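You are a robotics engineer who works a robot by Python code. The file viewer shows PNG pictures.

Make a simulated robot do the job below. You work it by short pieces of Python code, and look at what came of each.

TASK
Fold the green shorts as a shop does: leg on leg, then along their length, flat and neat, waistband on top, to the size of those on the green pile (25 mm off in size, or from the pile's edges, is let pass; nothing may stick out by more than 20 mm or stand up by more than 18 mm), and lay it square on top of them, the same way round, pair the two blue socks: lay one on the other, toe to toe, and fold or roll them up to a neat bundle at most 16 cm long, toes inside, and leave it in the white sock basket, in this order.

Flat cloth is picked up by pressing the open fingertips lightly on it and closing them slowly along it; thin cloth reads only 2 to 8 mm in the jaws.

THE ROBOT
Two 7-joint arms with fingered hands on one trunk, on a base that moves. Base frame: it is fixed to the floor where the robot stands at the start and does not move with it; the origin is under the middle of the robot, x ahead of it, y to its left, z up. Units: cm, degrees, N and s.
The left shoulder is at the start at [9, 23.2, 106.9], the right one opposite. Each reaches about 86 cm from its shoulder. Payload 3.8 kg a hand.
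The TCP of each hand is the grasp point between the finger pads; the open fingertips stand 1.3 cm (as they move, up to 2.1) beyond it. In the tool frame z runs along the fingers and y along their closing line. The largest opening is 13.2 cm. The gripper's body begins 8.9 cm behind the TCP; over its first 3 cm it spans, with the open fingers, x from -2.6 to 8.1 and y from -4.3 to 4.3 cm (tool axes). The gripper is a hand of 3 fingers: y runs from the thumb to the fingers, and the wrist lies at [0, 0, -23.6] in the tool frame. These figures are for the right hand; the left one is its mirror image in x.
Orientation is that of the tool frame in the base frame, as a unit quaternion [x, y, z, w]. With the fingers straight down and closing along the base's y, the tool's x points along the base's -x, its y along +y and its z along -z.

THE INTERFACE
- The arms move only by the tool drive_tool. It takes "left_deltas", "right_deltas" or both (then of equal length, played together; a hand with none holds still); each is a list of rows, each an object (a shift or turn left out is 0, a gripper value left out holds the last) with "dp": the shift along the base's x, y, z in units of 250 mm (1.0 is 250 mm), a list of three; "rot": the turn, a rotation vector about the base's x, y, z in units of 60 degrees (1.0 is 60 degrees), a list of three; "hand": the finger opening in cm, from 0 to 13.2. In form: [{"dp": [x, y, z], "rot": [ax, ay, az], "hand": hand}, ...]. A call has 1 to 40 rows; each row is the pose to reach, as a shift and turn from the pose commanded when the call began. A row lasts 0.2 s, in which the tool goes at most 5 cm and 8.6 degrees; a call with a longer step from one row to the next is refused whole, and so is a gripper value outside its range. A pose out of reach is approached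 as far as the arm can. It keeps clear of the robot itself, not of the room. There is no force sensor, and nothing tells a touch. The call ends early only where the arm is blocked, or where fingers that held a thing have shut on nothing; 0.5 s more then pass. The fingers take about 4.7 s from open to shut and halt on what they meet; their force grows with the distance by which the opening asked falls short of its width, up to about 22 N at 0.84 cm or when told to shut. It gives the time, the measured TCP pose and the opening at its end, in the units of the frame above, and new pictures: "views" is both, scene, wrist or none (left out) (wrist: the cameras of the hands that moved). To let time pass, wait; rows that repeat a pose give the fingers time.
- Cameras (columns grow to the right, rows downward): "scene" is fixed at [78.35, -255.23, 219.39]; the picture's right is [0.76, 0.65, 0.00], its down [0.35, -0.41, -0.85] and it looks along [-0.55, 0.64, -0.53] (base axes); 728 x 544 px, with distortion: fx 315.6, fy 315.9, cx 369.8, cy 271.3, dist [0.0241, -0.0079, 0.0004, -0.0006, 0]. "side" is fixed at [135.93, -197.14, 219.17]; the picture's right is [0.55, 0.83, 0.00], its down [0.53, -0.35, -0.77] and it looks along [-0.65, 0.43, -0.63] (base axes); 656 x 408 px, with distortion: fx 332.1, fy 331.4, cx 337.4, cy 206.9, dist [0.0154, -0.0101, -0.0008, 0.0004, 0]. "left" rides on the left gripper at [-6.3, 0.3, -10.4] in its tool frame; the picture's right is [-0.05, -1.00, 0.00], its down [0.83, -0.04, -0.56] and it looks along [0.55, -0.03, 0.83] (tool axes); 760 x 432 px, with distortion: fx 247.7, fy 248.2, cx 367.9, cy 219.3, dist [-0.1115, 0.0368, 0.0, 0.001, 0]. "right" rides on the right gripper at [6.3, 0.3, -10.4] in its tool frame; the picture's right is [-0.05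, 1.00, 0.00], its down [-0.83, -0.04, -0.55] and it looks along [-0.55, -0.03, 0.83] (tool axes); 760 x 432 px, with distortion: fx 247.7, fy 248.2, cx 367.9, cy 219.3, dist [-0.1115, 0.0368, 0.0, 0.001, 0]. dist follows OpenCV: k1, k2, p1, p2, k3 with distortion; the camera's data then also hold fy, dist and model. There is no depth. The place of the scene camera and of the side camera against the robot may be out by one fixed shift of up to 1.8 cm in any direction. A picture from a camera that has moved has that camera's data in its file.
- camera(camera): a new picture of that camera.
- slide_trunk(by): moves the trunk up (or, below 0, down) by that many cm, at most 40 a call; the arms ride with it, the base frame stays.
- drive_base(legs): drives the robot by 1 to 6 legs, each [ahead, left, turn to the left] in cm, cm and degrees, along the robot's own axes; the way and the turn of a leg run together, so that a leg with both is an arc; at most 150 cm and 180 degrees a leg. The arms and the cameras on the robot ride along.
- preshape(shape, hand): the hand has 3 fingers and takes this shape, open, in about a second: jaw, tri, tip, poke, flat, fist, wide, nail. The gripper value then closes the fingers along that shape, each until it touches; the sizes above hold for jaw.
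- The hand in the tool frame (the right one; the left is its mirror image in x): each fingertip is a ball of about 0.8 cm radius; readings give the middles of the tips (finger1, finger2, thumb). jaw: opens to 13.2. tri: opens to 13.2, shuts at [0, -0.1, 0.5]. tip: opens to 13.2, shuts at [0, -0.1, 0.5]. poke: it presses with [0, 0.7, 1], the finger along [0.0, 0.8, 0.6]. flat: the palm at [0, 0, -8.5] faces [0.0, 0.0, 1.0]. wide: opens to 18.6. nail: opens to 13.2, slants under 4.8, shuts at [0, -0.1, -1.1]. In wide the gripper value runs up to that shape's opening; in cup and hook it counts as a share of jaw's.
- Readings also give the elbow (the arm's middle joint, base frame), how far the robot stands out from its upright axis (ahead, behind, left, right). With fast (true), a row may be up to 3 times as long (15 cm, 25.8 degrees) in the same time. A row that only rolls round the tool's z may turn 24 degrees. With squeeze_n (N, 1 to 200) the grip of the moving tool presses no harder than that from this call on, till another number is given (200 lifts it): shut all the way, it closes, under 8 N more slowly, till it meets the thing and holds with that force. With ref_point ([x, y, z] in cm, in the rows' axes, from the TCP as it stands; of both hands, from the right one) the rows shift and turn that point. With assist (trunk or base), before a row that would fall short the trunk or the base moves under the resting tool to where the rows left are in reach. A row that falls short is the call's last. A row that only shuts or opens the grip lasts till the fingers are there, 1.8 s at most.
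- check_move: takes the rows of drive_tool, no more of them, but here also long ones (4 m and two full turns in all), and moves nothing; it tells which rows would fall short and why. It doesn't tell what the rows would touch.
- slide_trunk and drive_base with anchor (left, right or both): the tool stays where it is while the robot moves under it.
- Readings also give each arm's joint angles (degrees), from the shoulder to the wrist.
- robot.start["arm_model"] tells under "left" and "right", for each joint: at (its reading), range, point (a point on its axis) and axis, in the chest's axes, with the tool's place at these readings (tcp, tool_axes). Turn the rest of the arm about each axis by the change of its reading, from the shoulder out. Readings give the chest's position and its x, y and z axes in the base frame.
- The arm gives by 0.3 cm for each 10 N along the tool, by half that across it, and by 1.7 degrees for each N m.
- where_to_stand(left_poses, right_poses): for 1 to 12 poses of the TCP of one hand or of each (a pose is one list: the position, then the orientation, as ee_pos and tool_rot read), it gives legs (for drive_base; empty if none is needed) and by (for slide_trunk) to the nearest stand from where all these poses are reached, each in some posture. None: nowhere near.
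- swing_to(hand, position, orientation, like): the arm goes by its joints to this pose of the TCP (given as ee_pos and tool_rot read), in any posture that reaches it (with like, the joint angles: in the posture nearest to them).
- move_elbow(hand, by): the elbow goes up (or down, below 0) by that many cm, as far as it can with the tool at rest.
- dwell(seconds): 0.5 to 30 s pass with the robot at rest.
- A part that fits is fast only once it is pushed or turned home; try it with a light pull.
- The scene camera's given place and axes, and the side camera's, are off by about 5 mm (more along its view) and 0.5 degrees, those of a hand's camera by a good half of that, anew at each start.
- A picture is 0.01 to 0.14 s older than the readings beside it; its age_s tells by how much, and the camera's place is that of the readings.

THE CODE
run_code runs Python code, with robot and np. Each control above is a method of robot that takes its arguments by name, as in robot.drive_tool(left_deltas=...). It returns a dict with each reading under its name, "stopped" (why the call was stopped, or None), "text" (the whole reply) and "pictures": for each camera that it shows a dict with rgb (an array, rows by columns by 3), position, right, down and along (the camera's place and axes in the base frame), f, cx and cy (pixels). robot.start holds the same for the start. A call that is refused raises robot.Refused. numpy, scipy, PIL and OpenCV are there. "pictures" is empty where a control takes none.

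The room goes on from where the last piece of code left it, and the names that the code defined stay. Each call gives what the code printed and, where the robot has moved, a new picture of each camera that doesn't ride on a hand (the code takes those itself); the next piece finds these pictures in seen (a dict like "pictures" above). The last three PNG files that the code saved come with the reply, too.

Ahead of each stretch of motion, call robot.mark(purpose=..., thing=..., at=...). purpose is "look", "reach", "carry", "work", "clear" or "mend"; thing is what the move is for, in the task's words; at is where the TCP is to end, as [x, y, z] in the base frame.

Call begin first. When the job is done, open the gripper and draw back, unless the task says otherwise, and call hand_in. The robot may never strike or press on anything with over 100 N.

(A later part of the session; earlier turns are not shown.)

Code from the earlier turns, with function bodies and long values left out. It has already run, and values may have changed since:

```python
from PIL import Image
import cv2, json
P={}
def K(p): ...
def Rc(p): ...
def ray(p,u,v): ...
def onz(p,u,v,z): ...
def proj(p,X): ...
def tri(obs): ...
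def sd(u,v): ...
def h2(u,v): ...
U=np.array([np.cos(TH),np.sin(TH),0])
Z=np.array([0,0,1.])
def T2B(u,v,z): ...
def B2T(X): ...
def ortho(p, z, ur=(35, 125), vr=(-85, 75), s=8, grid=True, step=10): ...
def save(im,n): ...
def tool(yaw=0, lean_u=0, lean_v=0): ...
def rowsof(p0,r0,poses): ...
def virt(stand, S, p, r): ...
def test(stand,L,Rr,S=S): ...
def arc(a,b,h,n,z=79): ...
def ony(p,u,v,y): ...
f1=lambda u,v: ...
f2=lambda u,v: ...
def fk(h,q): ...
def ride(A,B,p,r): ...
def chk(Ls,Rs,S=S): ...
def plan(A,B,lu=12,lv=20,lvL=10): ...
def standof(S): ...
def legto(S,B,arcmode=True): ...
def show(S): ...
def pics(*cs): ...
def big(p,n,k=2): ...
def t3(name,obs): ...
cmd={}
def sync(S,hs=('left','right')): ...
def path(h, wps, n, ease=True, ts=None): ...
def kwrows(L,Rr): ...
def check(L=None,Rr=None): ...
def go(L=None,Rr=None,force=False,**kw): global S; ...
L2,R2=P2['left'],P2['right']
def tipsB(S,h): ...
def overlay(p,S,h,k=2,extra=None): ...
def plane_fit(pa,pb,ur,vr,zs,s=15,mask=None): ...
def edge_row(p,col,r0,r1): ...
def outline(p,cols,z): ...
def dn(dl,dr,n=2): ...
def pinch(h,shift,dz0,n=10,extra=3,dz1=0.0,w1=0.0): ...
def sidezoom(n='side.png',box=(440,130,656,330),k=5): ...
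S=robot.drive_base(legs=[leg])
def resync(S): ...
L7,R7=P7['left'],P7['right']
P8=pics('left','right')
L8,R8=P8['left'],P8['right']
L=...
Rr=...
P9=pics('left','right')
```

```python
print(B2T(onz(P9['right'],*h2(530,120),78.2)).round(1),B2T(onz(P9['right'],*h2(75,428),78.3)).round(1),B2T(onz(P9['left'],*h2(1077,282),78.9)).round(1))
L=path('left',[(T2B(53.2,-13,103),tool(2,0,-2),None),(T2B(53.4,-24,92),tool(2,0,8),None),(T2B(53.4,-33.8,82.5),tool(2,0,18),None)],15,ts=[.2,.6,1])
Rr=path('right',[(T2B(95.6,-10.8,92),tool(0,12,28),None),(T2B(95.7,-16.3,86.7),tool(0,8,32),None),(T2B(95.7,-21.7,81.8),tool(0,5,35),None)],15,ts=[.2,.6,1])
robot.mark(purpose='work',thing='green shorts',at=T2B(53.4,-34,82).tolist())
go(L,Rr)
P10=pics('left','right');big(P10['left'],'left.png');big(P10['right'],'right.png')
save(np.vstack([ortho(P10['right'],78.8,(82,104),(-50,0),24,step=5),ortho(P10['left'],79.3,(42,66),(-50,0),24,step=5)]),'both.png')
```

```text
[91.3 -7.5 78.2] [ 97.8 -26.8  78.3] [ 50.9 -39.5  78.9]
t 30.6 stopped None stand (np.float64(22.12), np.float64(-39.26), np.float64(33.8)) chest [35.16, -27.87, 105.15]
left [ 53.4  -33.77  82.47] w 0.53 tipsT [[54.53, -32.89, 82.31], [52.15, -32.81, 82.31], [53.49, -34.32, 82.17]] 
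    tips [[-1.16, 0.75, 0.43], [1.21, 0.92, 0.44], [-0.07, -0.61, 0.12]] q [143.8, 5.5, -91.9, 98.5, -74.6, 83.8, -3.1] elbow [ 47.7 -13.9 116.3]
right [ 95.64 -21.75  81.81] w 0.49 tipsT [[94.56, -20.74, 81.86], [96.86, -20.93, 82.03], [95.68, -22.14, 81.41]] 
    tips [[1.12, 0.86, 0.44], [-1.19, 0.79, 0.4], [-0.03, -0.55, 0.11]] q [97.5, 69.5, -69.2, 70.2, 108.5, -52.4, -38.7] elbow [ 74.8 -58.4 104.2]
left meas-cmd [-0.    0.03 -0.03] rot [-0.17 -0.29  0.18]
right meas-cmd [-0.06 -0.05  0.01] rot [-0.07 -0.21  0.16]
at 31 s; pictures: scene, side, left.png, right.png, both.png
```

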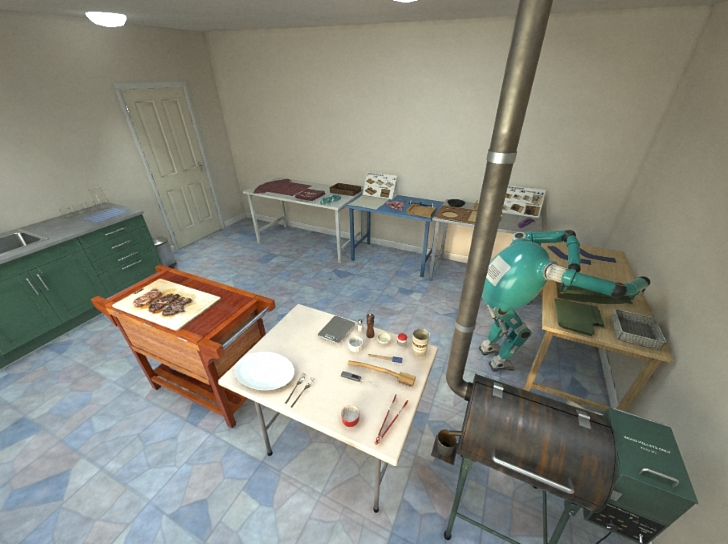

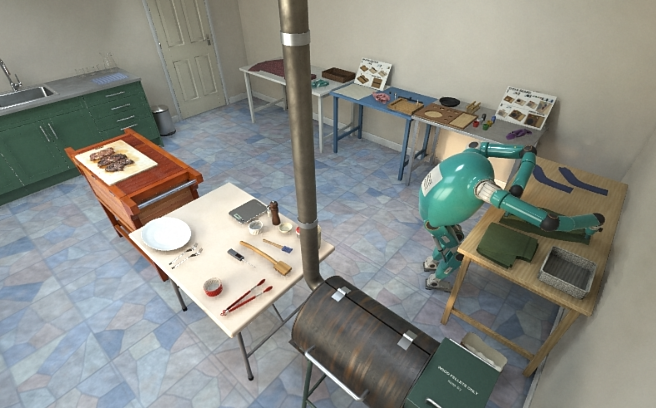

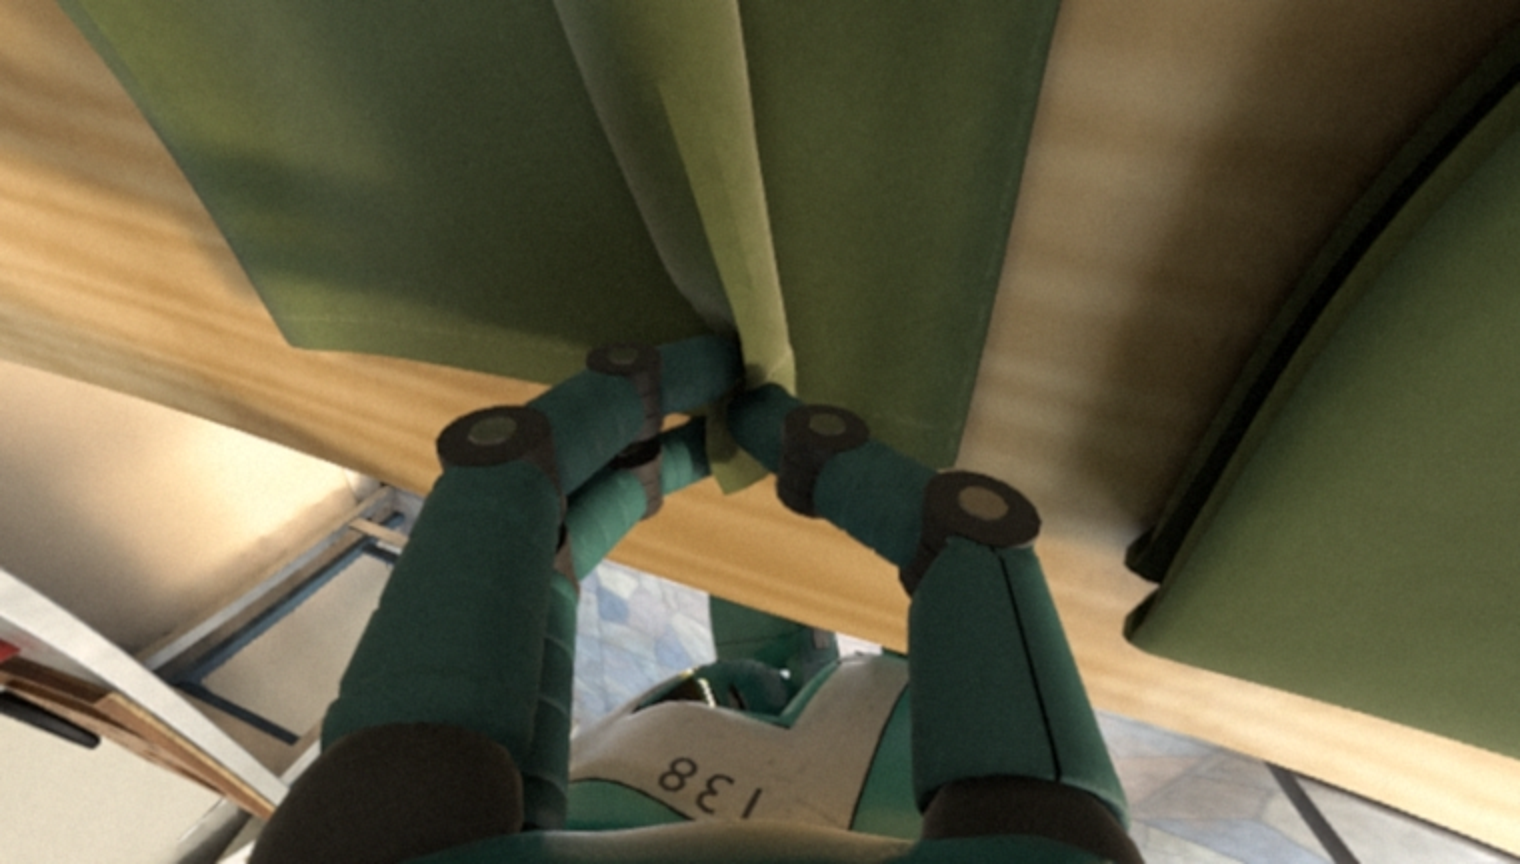

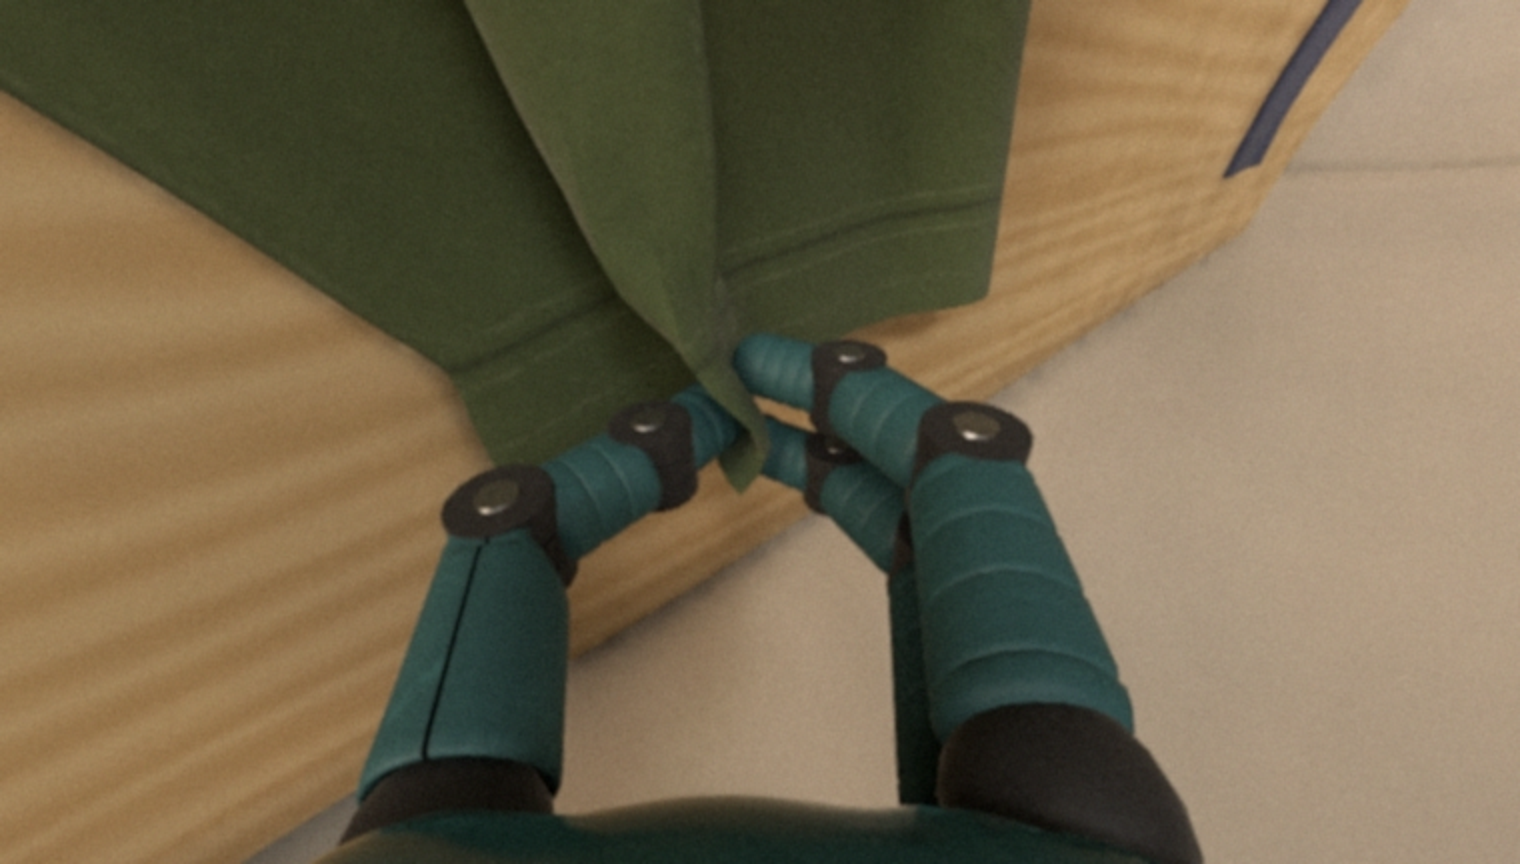

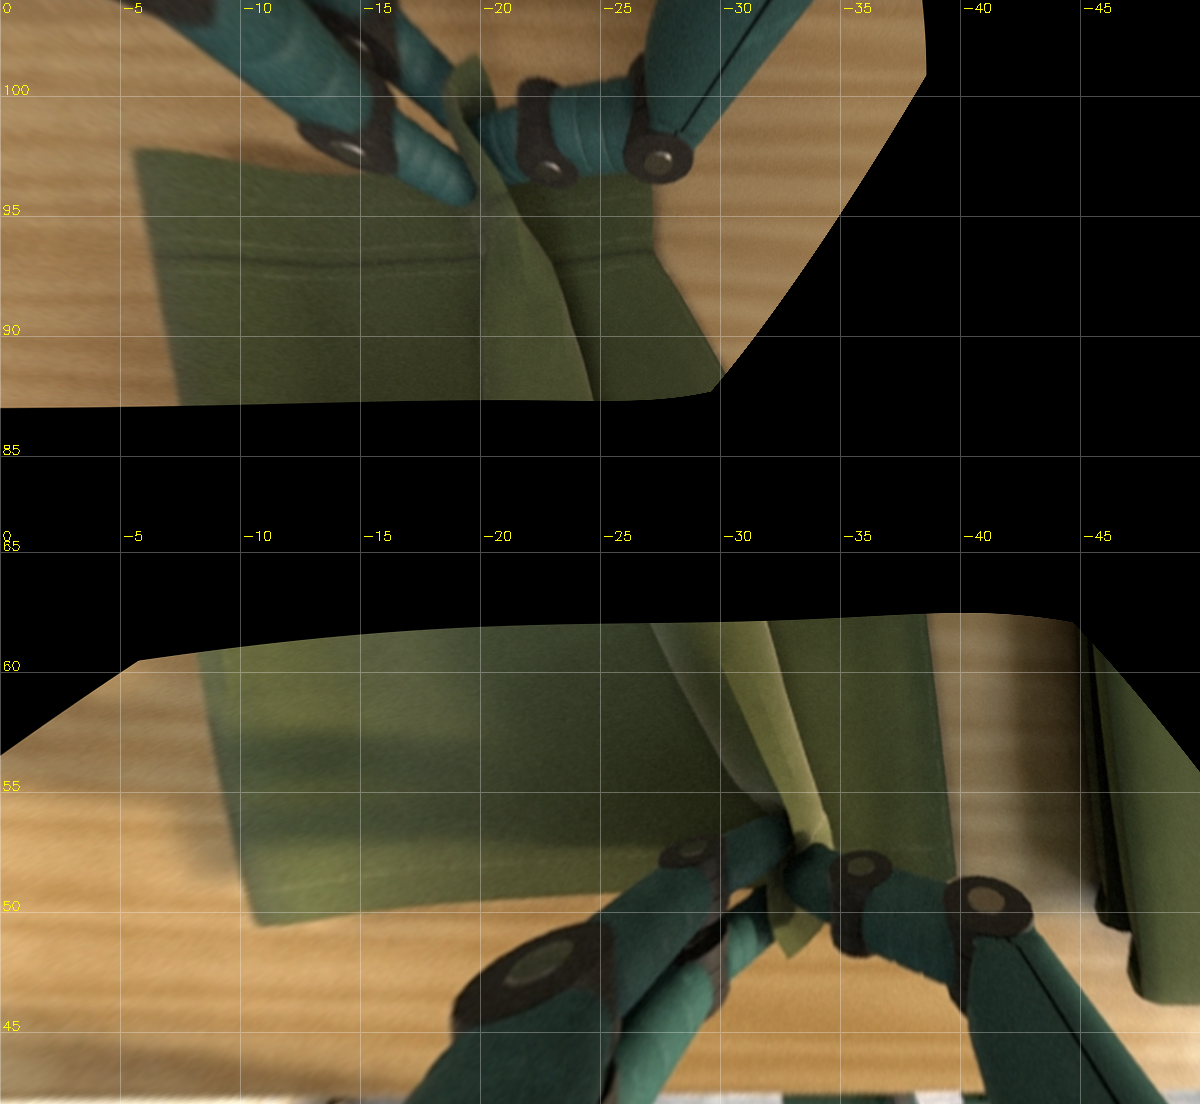

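```python
def seq(h,segs):
    # segs: list of (wps,n,ease); chained paths
    keep=[cmd[h][0].copy(),cmd[h][1],cmd[h][2]];out=[]
    for sg in segs:
        q=path(h,*sg);out+=q;cmd[h][0]=q[-1][0];cmd[h][1]=q[-1][1]
        for x in q:
            if x[2] is not None: cmd[h][2]=x[2]
    cmd[h]=keep;return out
L=seq('left',[([(T2B(53.4,-34.6,82),tool(2,0,18),None)],2,False),([(T2B(53.4,-36.6,82.3),tool(2,0,14),4.0)],7,False),
   ([(T2B(54,-38.5,86),tool(2,0,8),4.5),(T2B(60,-27,96),tool(2,0,0),None),(T2B(71,-9,97),tool(0,0,0),None)],16)])
Rr=seq('right',[([(T2B(95.7,-22.5,81.4),tool(0,5,35),None)],2,False),([(T2B(95.7,-24.4,82),tool(0,5,27),4.0)],7,False),
   ([(T2B(95,-27.5,86),tool(0,5,18),4.5),(T2B(87,-33,95),tool(0,3,6),None),(T2B(73,-36,97),tool(0,0,0),None)],16)])
print(check(L,Rr))
robot.mark(purpose='clear',thing='green shorts',at=T2B(71,-9,97).tolist())
go(L,Rr)
P11=pics('left','right');big(P11['left'],'left.png');big(P11['right'],'right.png');sidezoom()
```

```text
every row is in reach
t 36.2 stopped None stand (np.float64(22.12), np.float64(-39.26), np.float64(33.8)) chest [35.16, -27.88, 105.19]
left [70.99 -8.96 96.99] w 4.33 tipsT [[72.16, -6.02, 96.48], [69.73, -5.99, 96.37], [70.89, -12.16, 96.56]] 
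    tips [[-1.17, 2.95, 0.51], [1.26, 2.97, 0.61], [0.09, -3.19, 0.44]] q [135.2, 32.8, -81.5, 62.1, -72.5, 96.1, -64.3] elbow [ 43.1   1.3 116.5]
right [ 72.96 -36.07  96.98] w 4.37 tipsT [[71.76, -32.95, 96.4], [74.19, -32.98, 96.39], [73.01, -39.18, 96.58]] 
    tips [[1.21, 3.11, 0.57], [-1.22, 3.09, 0.59], [-0.06, -3.11, 0.41]] q [125.8, 88.3, -73.9, 116.5, 111.7, -97.2, 2.3] elbow [ 71.2 -65.5 115.9]
left meas-cmd [-0.01  0.04 -0.01] rot [-0.15 -0.21 -0.09]
right meas-cmd [-0.04 -0.07 -0.02] rot [-0.15 -0.21 -0.2 ]
at 36 s; pictures: scene, side, left.png, right.png, side.png
```

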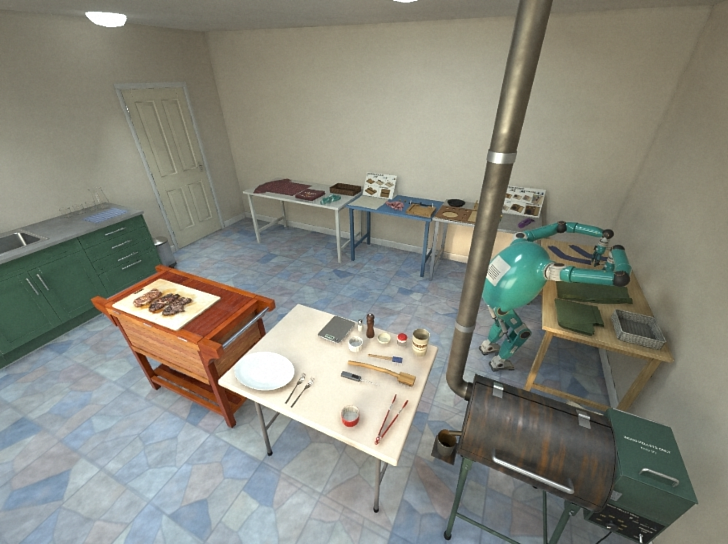

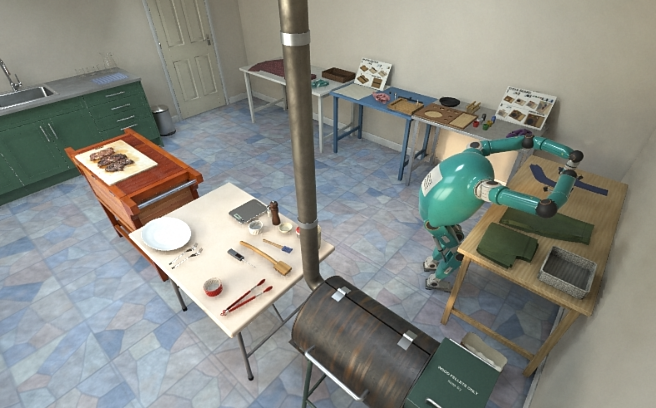

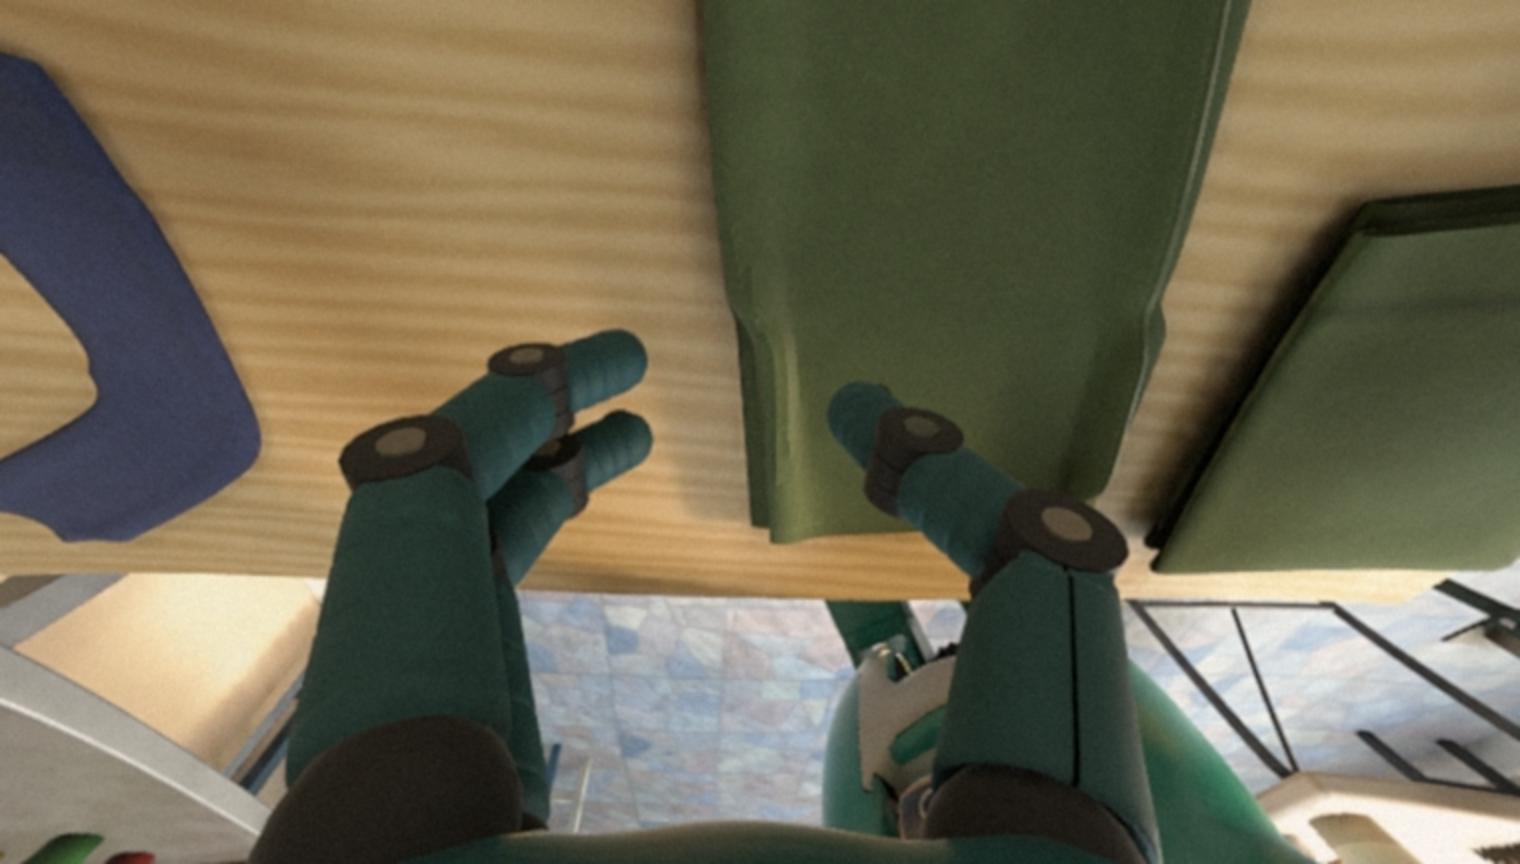

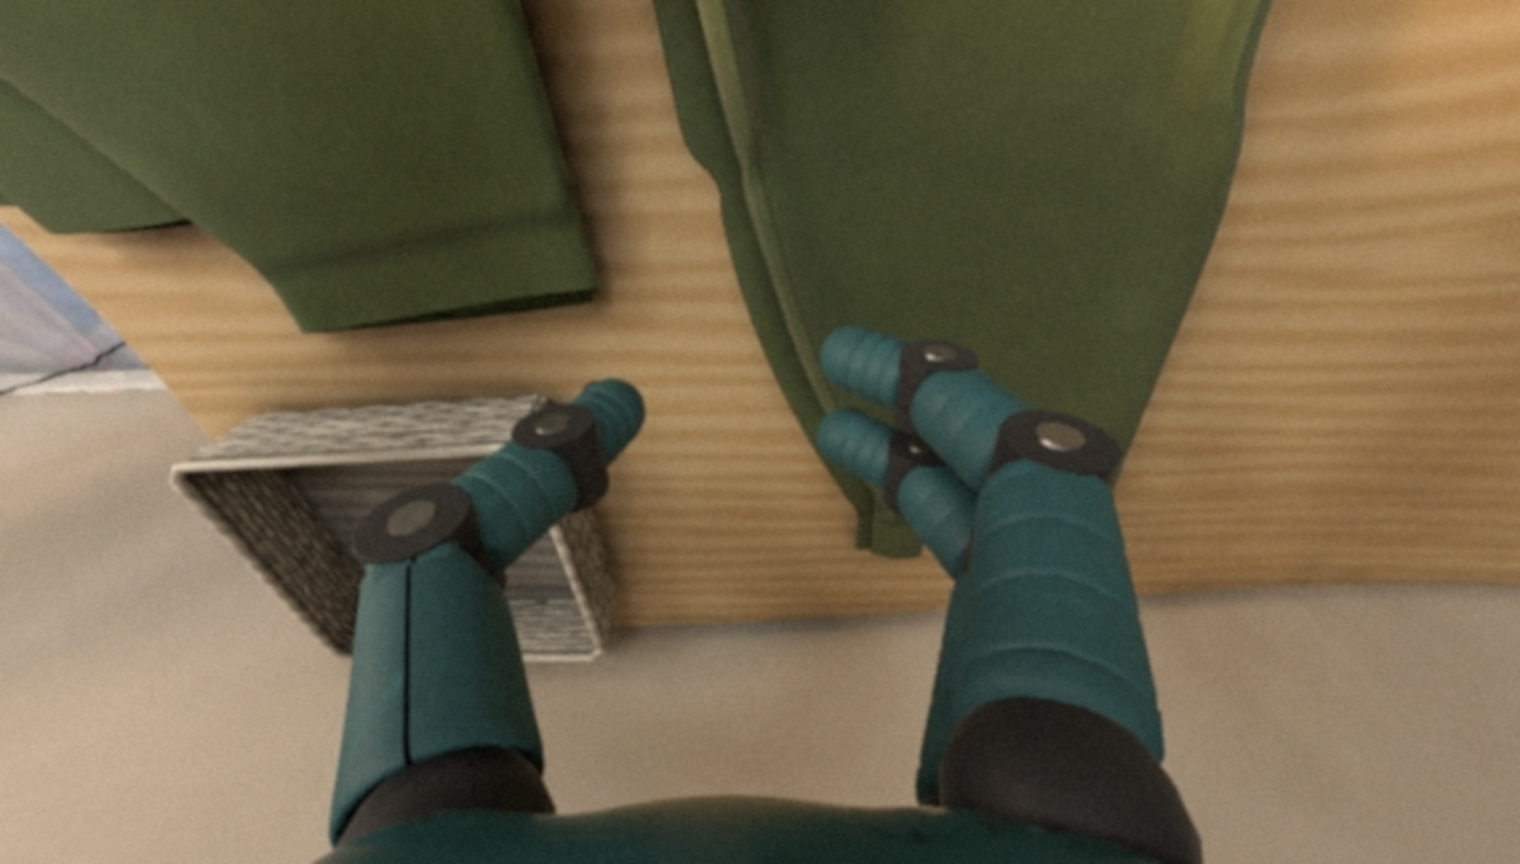

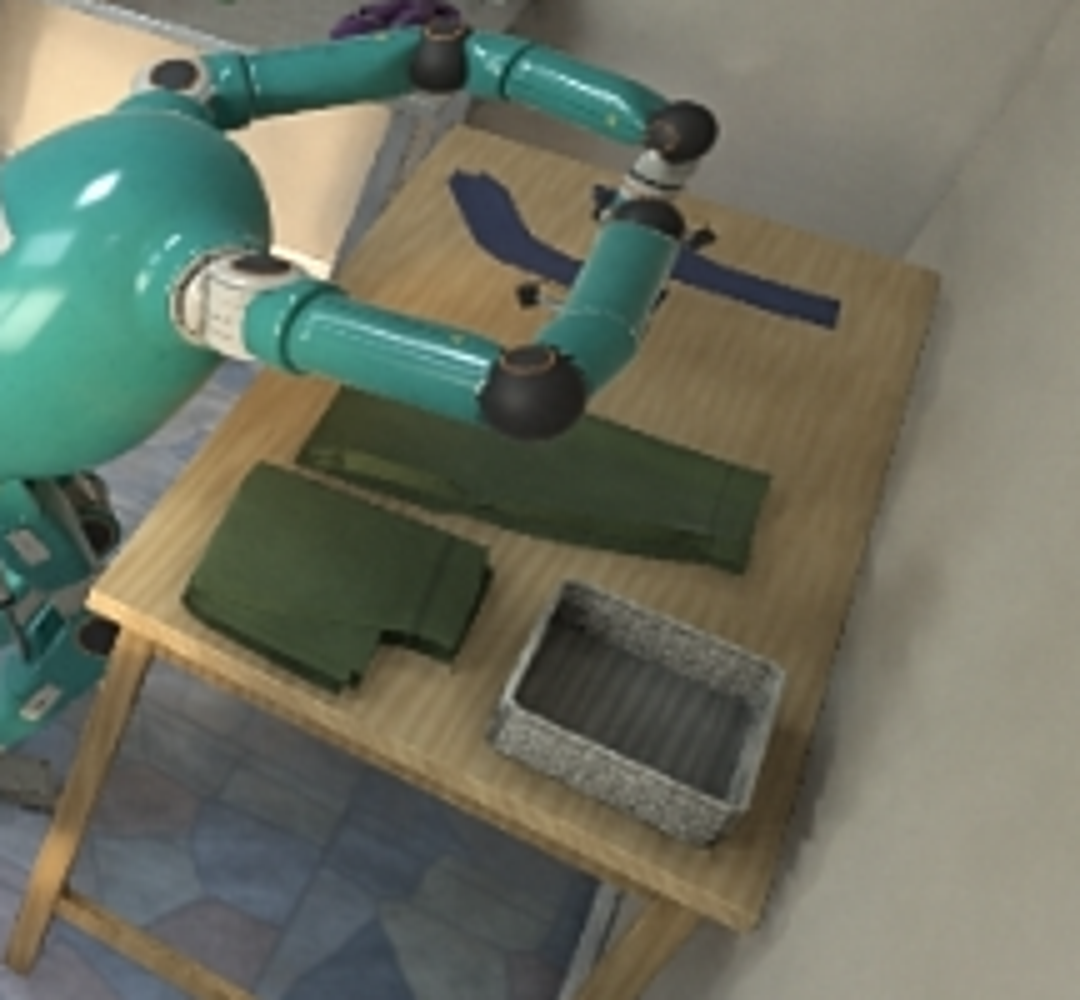

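```python
L11,R11=P11['left'],P11['right']
def enh(im,g=2.2,gam=0.9):
    x=cv2.GaussianBlur(im,(0,0),0.6).astype(float)/255;return (np.clip(x*g,0,1)**gam*255).astype(np.uint8)
def crop(p,box,k,g=2.0):
    return np.array(Image.fromarray(enh(p['rgb'],g)).crop(box).resize(((box[2]-box[0])*k,(box[3]-box[1])*k),Image.BICUBIC))
save(np.hstack([crop(L11,(330,0,660,300),3),crop(R11,(300,0,500,300),3)]),'both.png')
save(np.hstack([enh(ortho(L11,79.6,(44,102),(-45,0),16,step=5),1.8),enh(ortho(R11,79.2,(44,102),(-45,0),16,step=5),1.8)]),'o1.png')
save(np.hstack([enh(ortho(L11,81.3,(44,88),(-80,-35),16,step=5),1.8),enh(ortho(R11,80.6,(44,88),(-80,-35),16,step=5),1.8)]),'o2.png')
t3('pile far left top',[(L11,1358,234),(R11,597,287)])
t3('pile far left top side',[(L11,1358,234),(L11,1358,234),(R11,597,287)])
t3('pile near left top',[(L11,1155,570),(P10['left'],1127,637),(L7,1022,349),(P9['left'],1141,327)])
t3('pile near left low',[(L11,1148,545),(P10['left'],1127,563),(L7,1016,320),(P9['left'],1130,303)])
t3('pile near right top',[(L11,1514,565),(L7,1388,389),(P9['left'],1388,317)])
t3('top edge kink',[(L11,1150,308),(R11,745,165)])
t3('low edge kink',[(L11,1163,305),(R11,717,182)])
t3('crotch',[(L11,733,310),(R11,1243,140)])
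```

```text
pile far left top [ 74.41 -44.02  79.68] [0.06, 0.06]
pile far left top side [ 74.39 -44.02  79.68] [0.04, 0.04, 0.08]
pile near left top [ 48.18 -46.01  81.01] [0.1, 0.1, 0.14, 0.13]
pile near left low [ 49.58 -45.76  79.32] [0.17, 0.15, 0.04, 0.11]
pile near right top [ 49.91 -74.39  80.29] [0.16, 0.09, 0.13]
top edge kink [ 69.08 -35.47  78.48] [0.25, 0.25]
low edge kink [ 69.53 -36.89  77.98] [0.12, 0.12]
crotch [68.05 -9.25 79.04] [0.52, 0.52]
at 36 s; pictures: both.png, o1.png, o2.png
```

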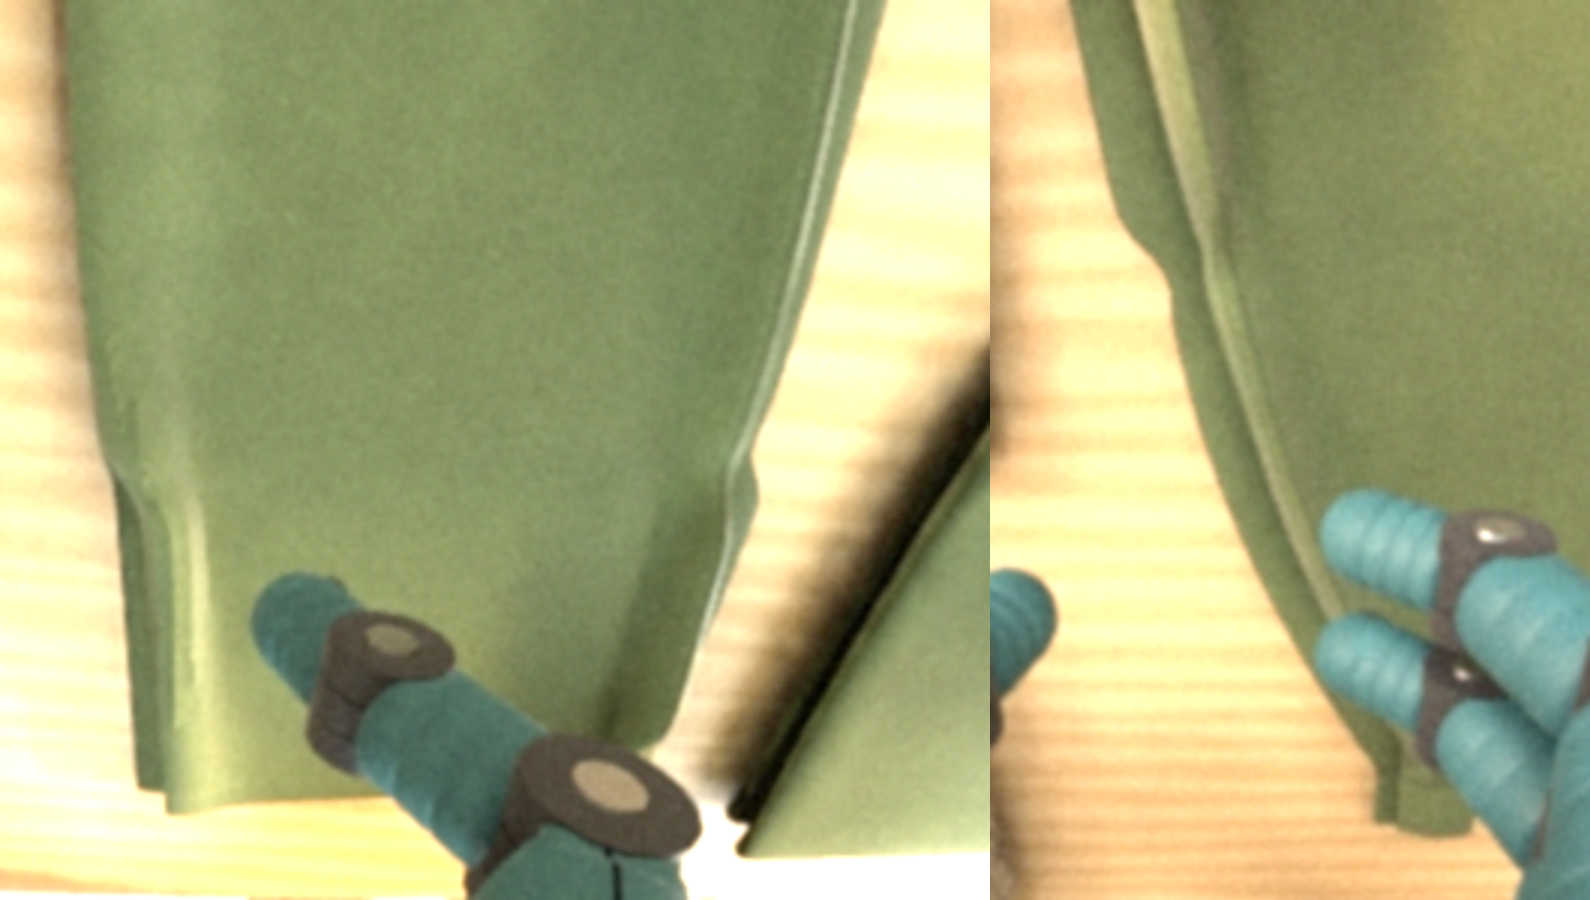

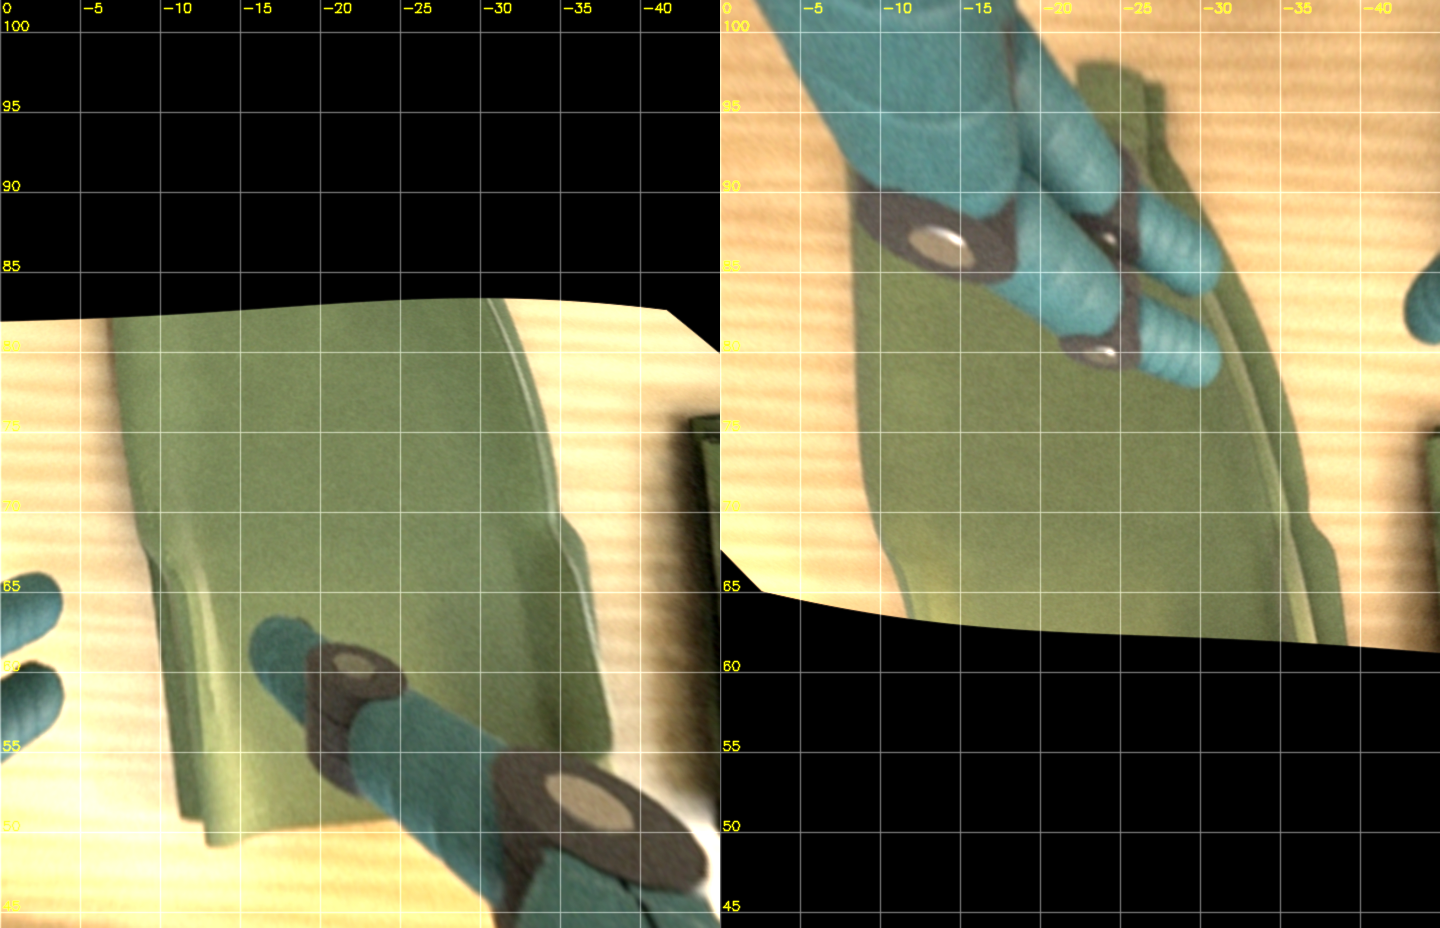

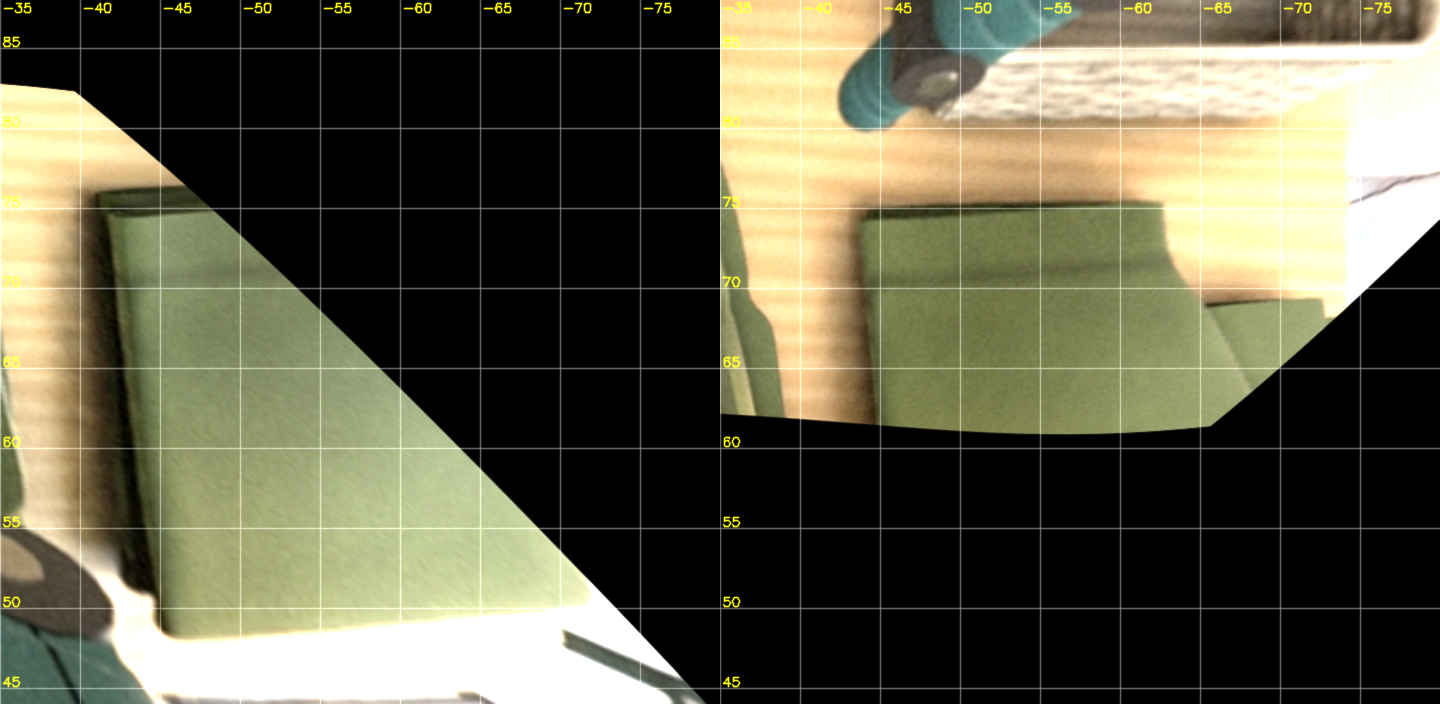

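```python
G=(11,-21,3);C=(8,-59,3)
gL=T2B(70.5,-11.3,80);gR=T2B(70.5,-32.3,80)
Ls=[virt(G,S,T2B(71,-9,97),tool(0)),virt(G,S,gL+Z*6,tool(90)),virt(G,S,gL,tool(90)),virt(G,S,gL+Z*15+U*3,tool(90,15)),virt(G,S,gL+Z*31+U*7,tool(90,30)),
    virt(C,S,T2B(76,-47,111),tool(93,30)),virt(C,S,T2B(64,-48,97),tool(93,30)),virt(C,S,T2B(51.5,-49,84),tool(93,30)),virt(C,S,T2B(47,-49,92),tool(93,20))]
Rs=[virt(G,S,T2B(73,-36,97),tool(0)),virt(G,S,gR+Z*6,tool(90)),virt(G,S,gR,tool(90)),virt(G,S,gR+Z*15+U*3,tool(90,15)),virt(G,S,gR+Z*31+U*7,tool(90,30)),
    virt(C,S,T2B(77,-68,111),tool(93,30)),virt(C,S,T2B(65,-69,97),tool(93,30)),virt(C,S,T2B(52.5,-70,84),tool(93,30)),virt(C,S,T2B(48,-70,92),tool(93,20))]
print(chk(Ls,Rs,S))
```

```text
every row is in reach
at 36 s; pictures: scene, side
```

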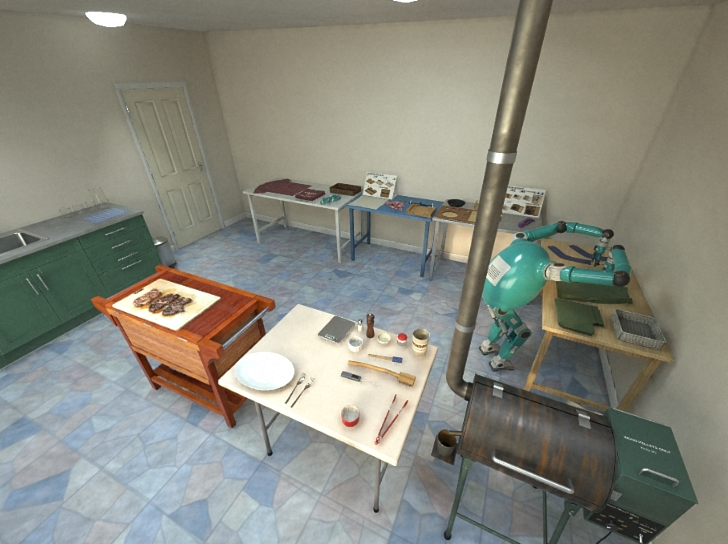

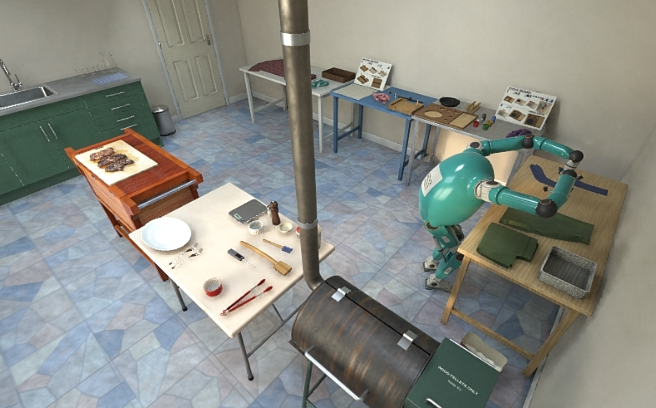

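```python
for nm,a,b in [('chimney clamp',(464,328),(309,224)),('chimney upper',(501,158),(297,39)),('white table corner',(438,346),(334,246)),('grill near',(476,376),(337,277))]:
    X,r=tri([(P['scene'],*a),(P['side'],*b)]);print(nm,B2T(X).round(0),r)
robot.mark(purpose='reach',thing='green shorts',at=gR.tolist())
leg=legto(S,G);print(leg)
S=robot.drive_base(legs=[leg],anchor='both');show(S);resync(S)
```

```text
chimney clamp [  -1. -155.  124.] [0.07, 0.07]
chimney upper [  -1. -155.  196.] [0.07, 0.07]
white table corner [ -15. -123.   77.] [0.6, 0.6]
grill near [   8. -148.   91.] [0.06, 0.06]
[-4.848075181247023, 21.086579624060487, -30.8]
t 41.1 stopped None stand (np.float64(11.18), np.float64(-20.68), np.float64(2.8)) chest [20.93, -15.26, 105.09]
left [71.18 -9.12 97.  ] w 4.33 tipsT [[72.35, -6.18, 96.49], [69.92, -6.15, 96.4], [71.08, -12.31, 96.55]] 
    tips [[-1.17, 2.95, 0.51], [1.26, 2.97, 0.61], [0.09, -3.19, 0.44]] q [133.2, 46.0, -83.7, 66.4, -72.6, 96.6, -42.8] elbow [ 49.2  10.6 116.4]
right [ 73.08 -36.19  96.99] w 4.37 tipsT [[71.89, -33.07, 96.42], [74.32, -33.1, 96.4], [73.12, -39.3, 96.58]] 
    tips [[1.21, 3.11, 0.57], [-1.22, 3.09, 0.59], [-0.06, -3.11, 0.41]] q [126.4, 56.8, -75.4, 70.4, 101.4, -101.0, -44.0] elbow [ 50.6 -54.9 114.4]
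at 41 s; pictures: scene, side
```

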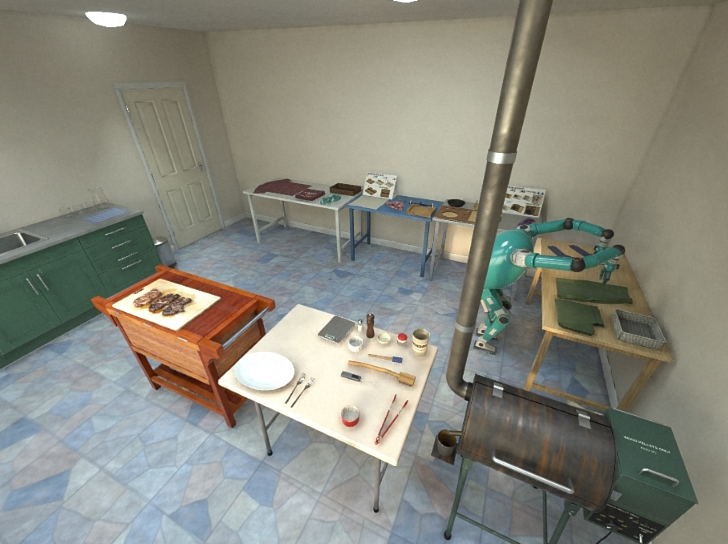

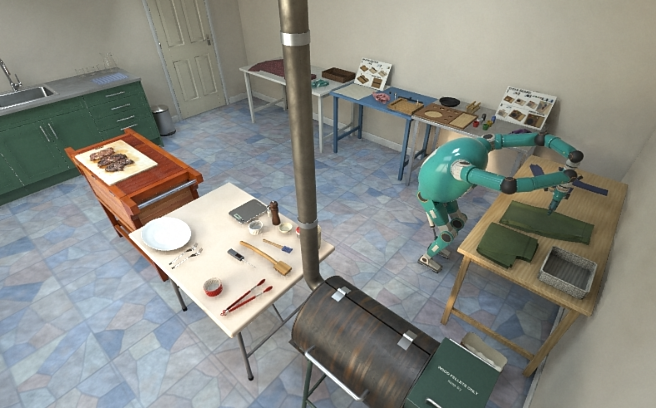

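```python
L=path('left',[(T2B(70.5,-11.5,86),tool(90),7.0)],16)
Rr=path('right',[(T2B(70.5,-32.5,85.5),tool(90),7.0)],16)
go(L,Rr)
P12=pics('left','right')
save(enh(overlay(P12['left'],S,'left',extra=79.3),1.6),'left.png');save(enh(overlay(P12['right'],S,'right',extra=78.8),1.6),'right.png')
save(np.hstack([enh(ortho(P12['left'],79.3,(44,102),(-45,0),16,step=5),1.8),enh(ortho(P12['right'],78.8,(44,102),(-45,0),16,step=5),1.8)]),'o1.png')
```

```text
t 44.8 stopped None stand (np.float64(11.17), np.float64(-20.67), np.float64(2.8)) chest [20.84, -15.21, 105.19]
left [ 70.48 -11.46  86.07] w 6.95 tipsT [[66.3, -10.26, 85.66], [66.29, -12.62, 85.49], [74.8, -11.52, 85.61]] 
    tips [[-1.2, 4.18, 0.42], [1.16, 4.18, 0.59], [0.06, -4.33, 0.45]] q [128.3, 43.6, -93.7, 73.2, -72.4, 81.4, 52.0] elbow [ 50.1  10.1 113.3]
right [ 70.51 -32.43  85.5 ] w 6.95 tipsT [[66.18, -33.67, 84.97], [66.21, -31.23, 84.92], [74.95, -32.45, 85.12]] 
    tips [[1.24, 4.33, 0.54], [-1.2, 4.3, 0.59], [0.01, -4.44, 0.37]] q [114.3, 54.9, -74.4, 82.8, 94.7, -91.0, -123.8] elbow [ 51.5 -55.5 108.4]
left meas-cmd [-0.02  0.04  0.07] rot [ 0.02  0.16 -0.04]
right meas-cmd [0.01 0.07 0.  ] rot [-0.07  0.09 -0.04]
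at 45 s; pictures: scene, side, left.png, right.png, o1.png
```

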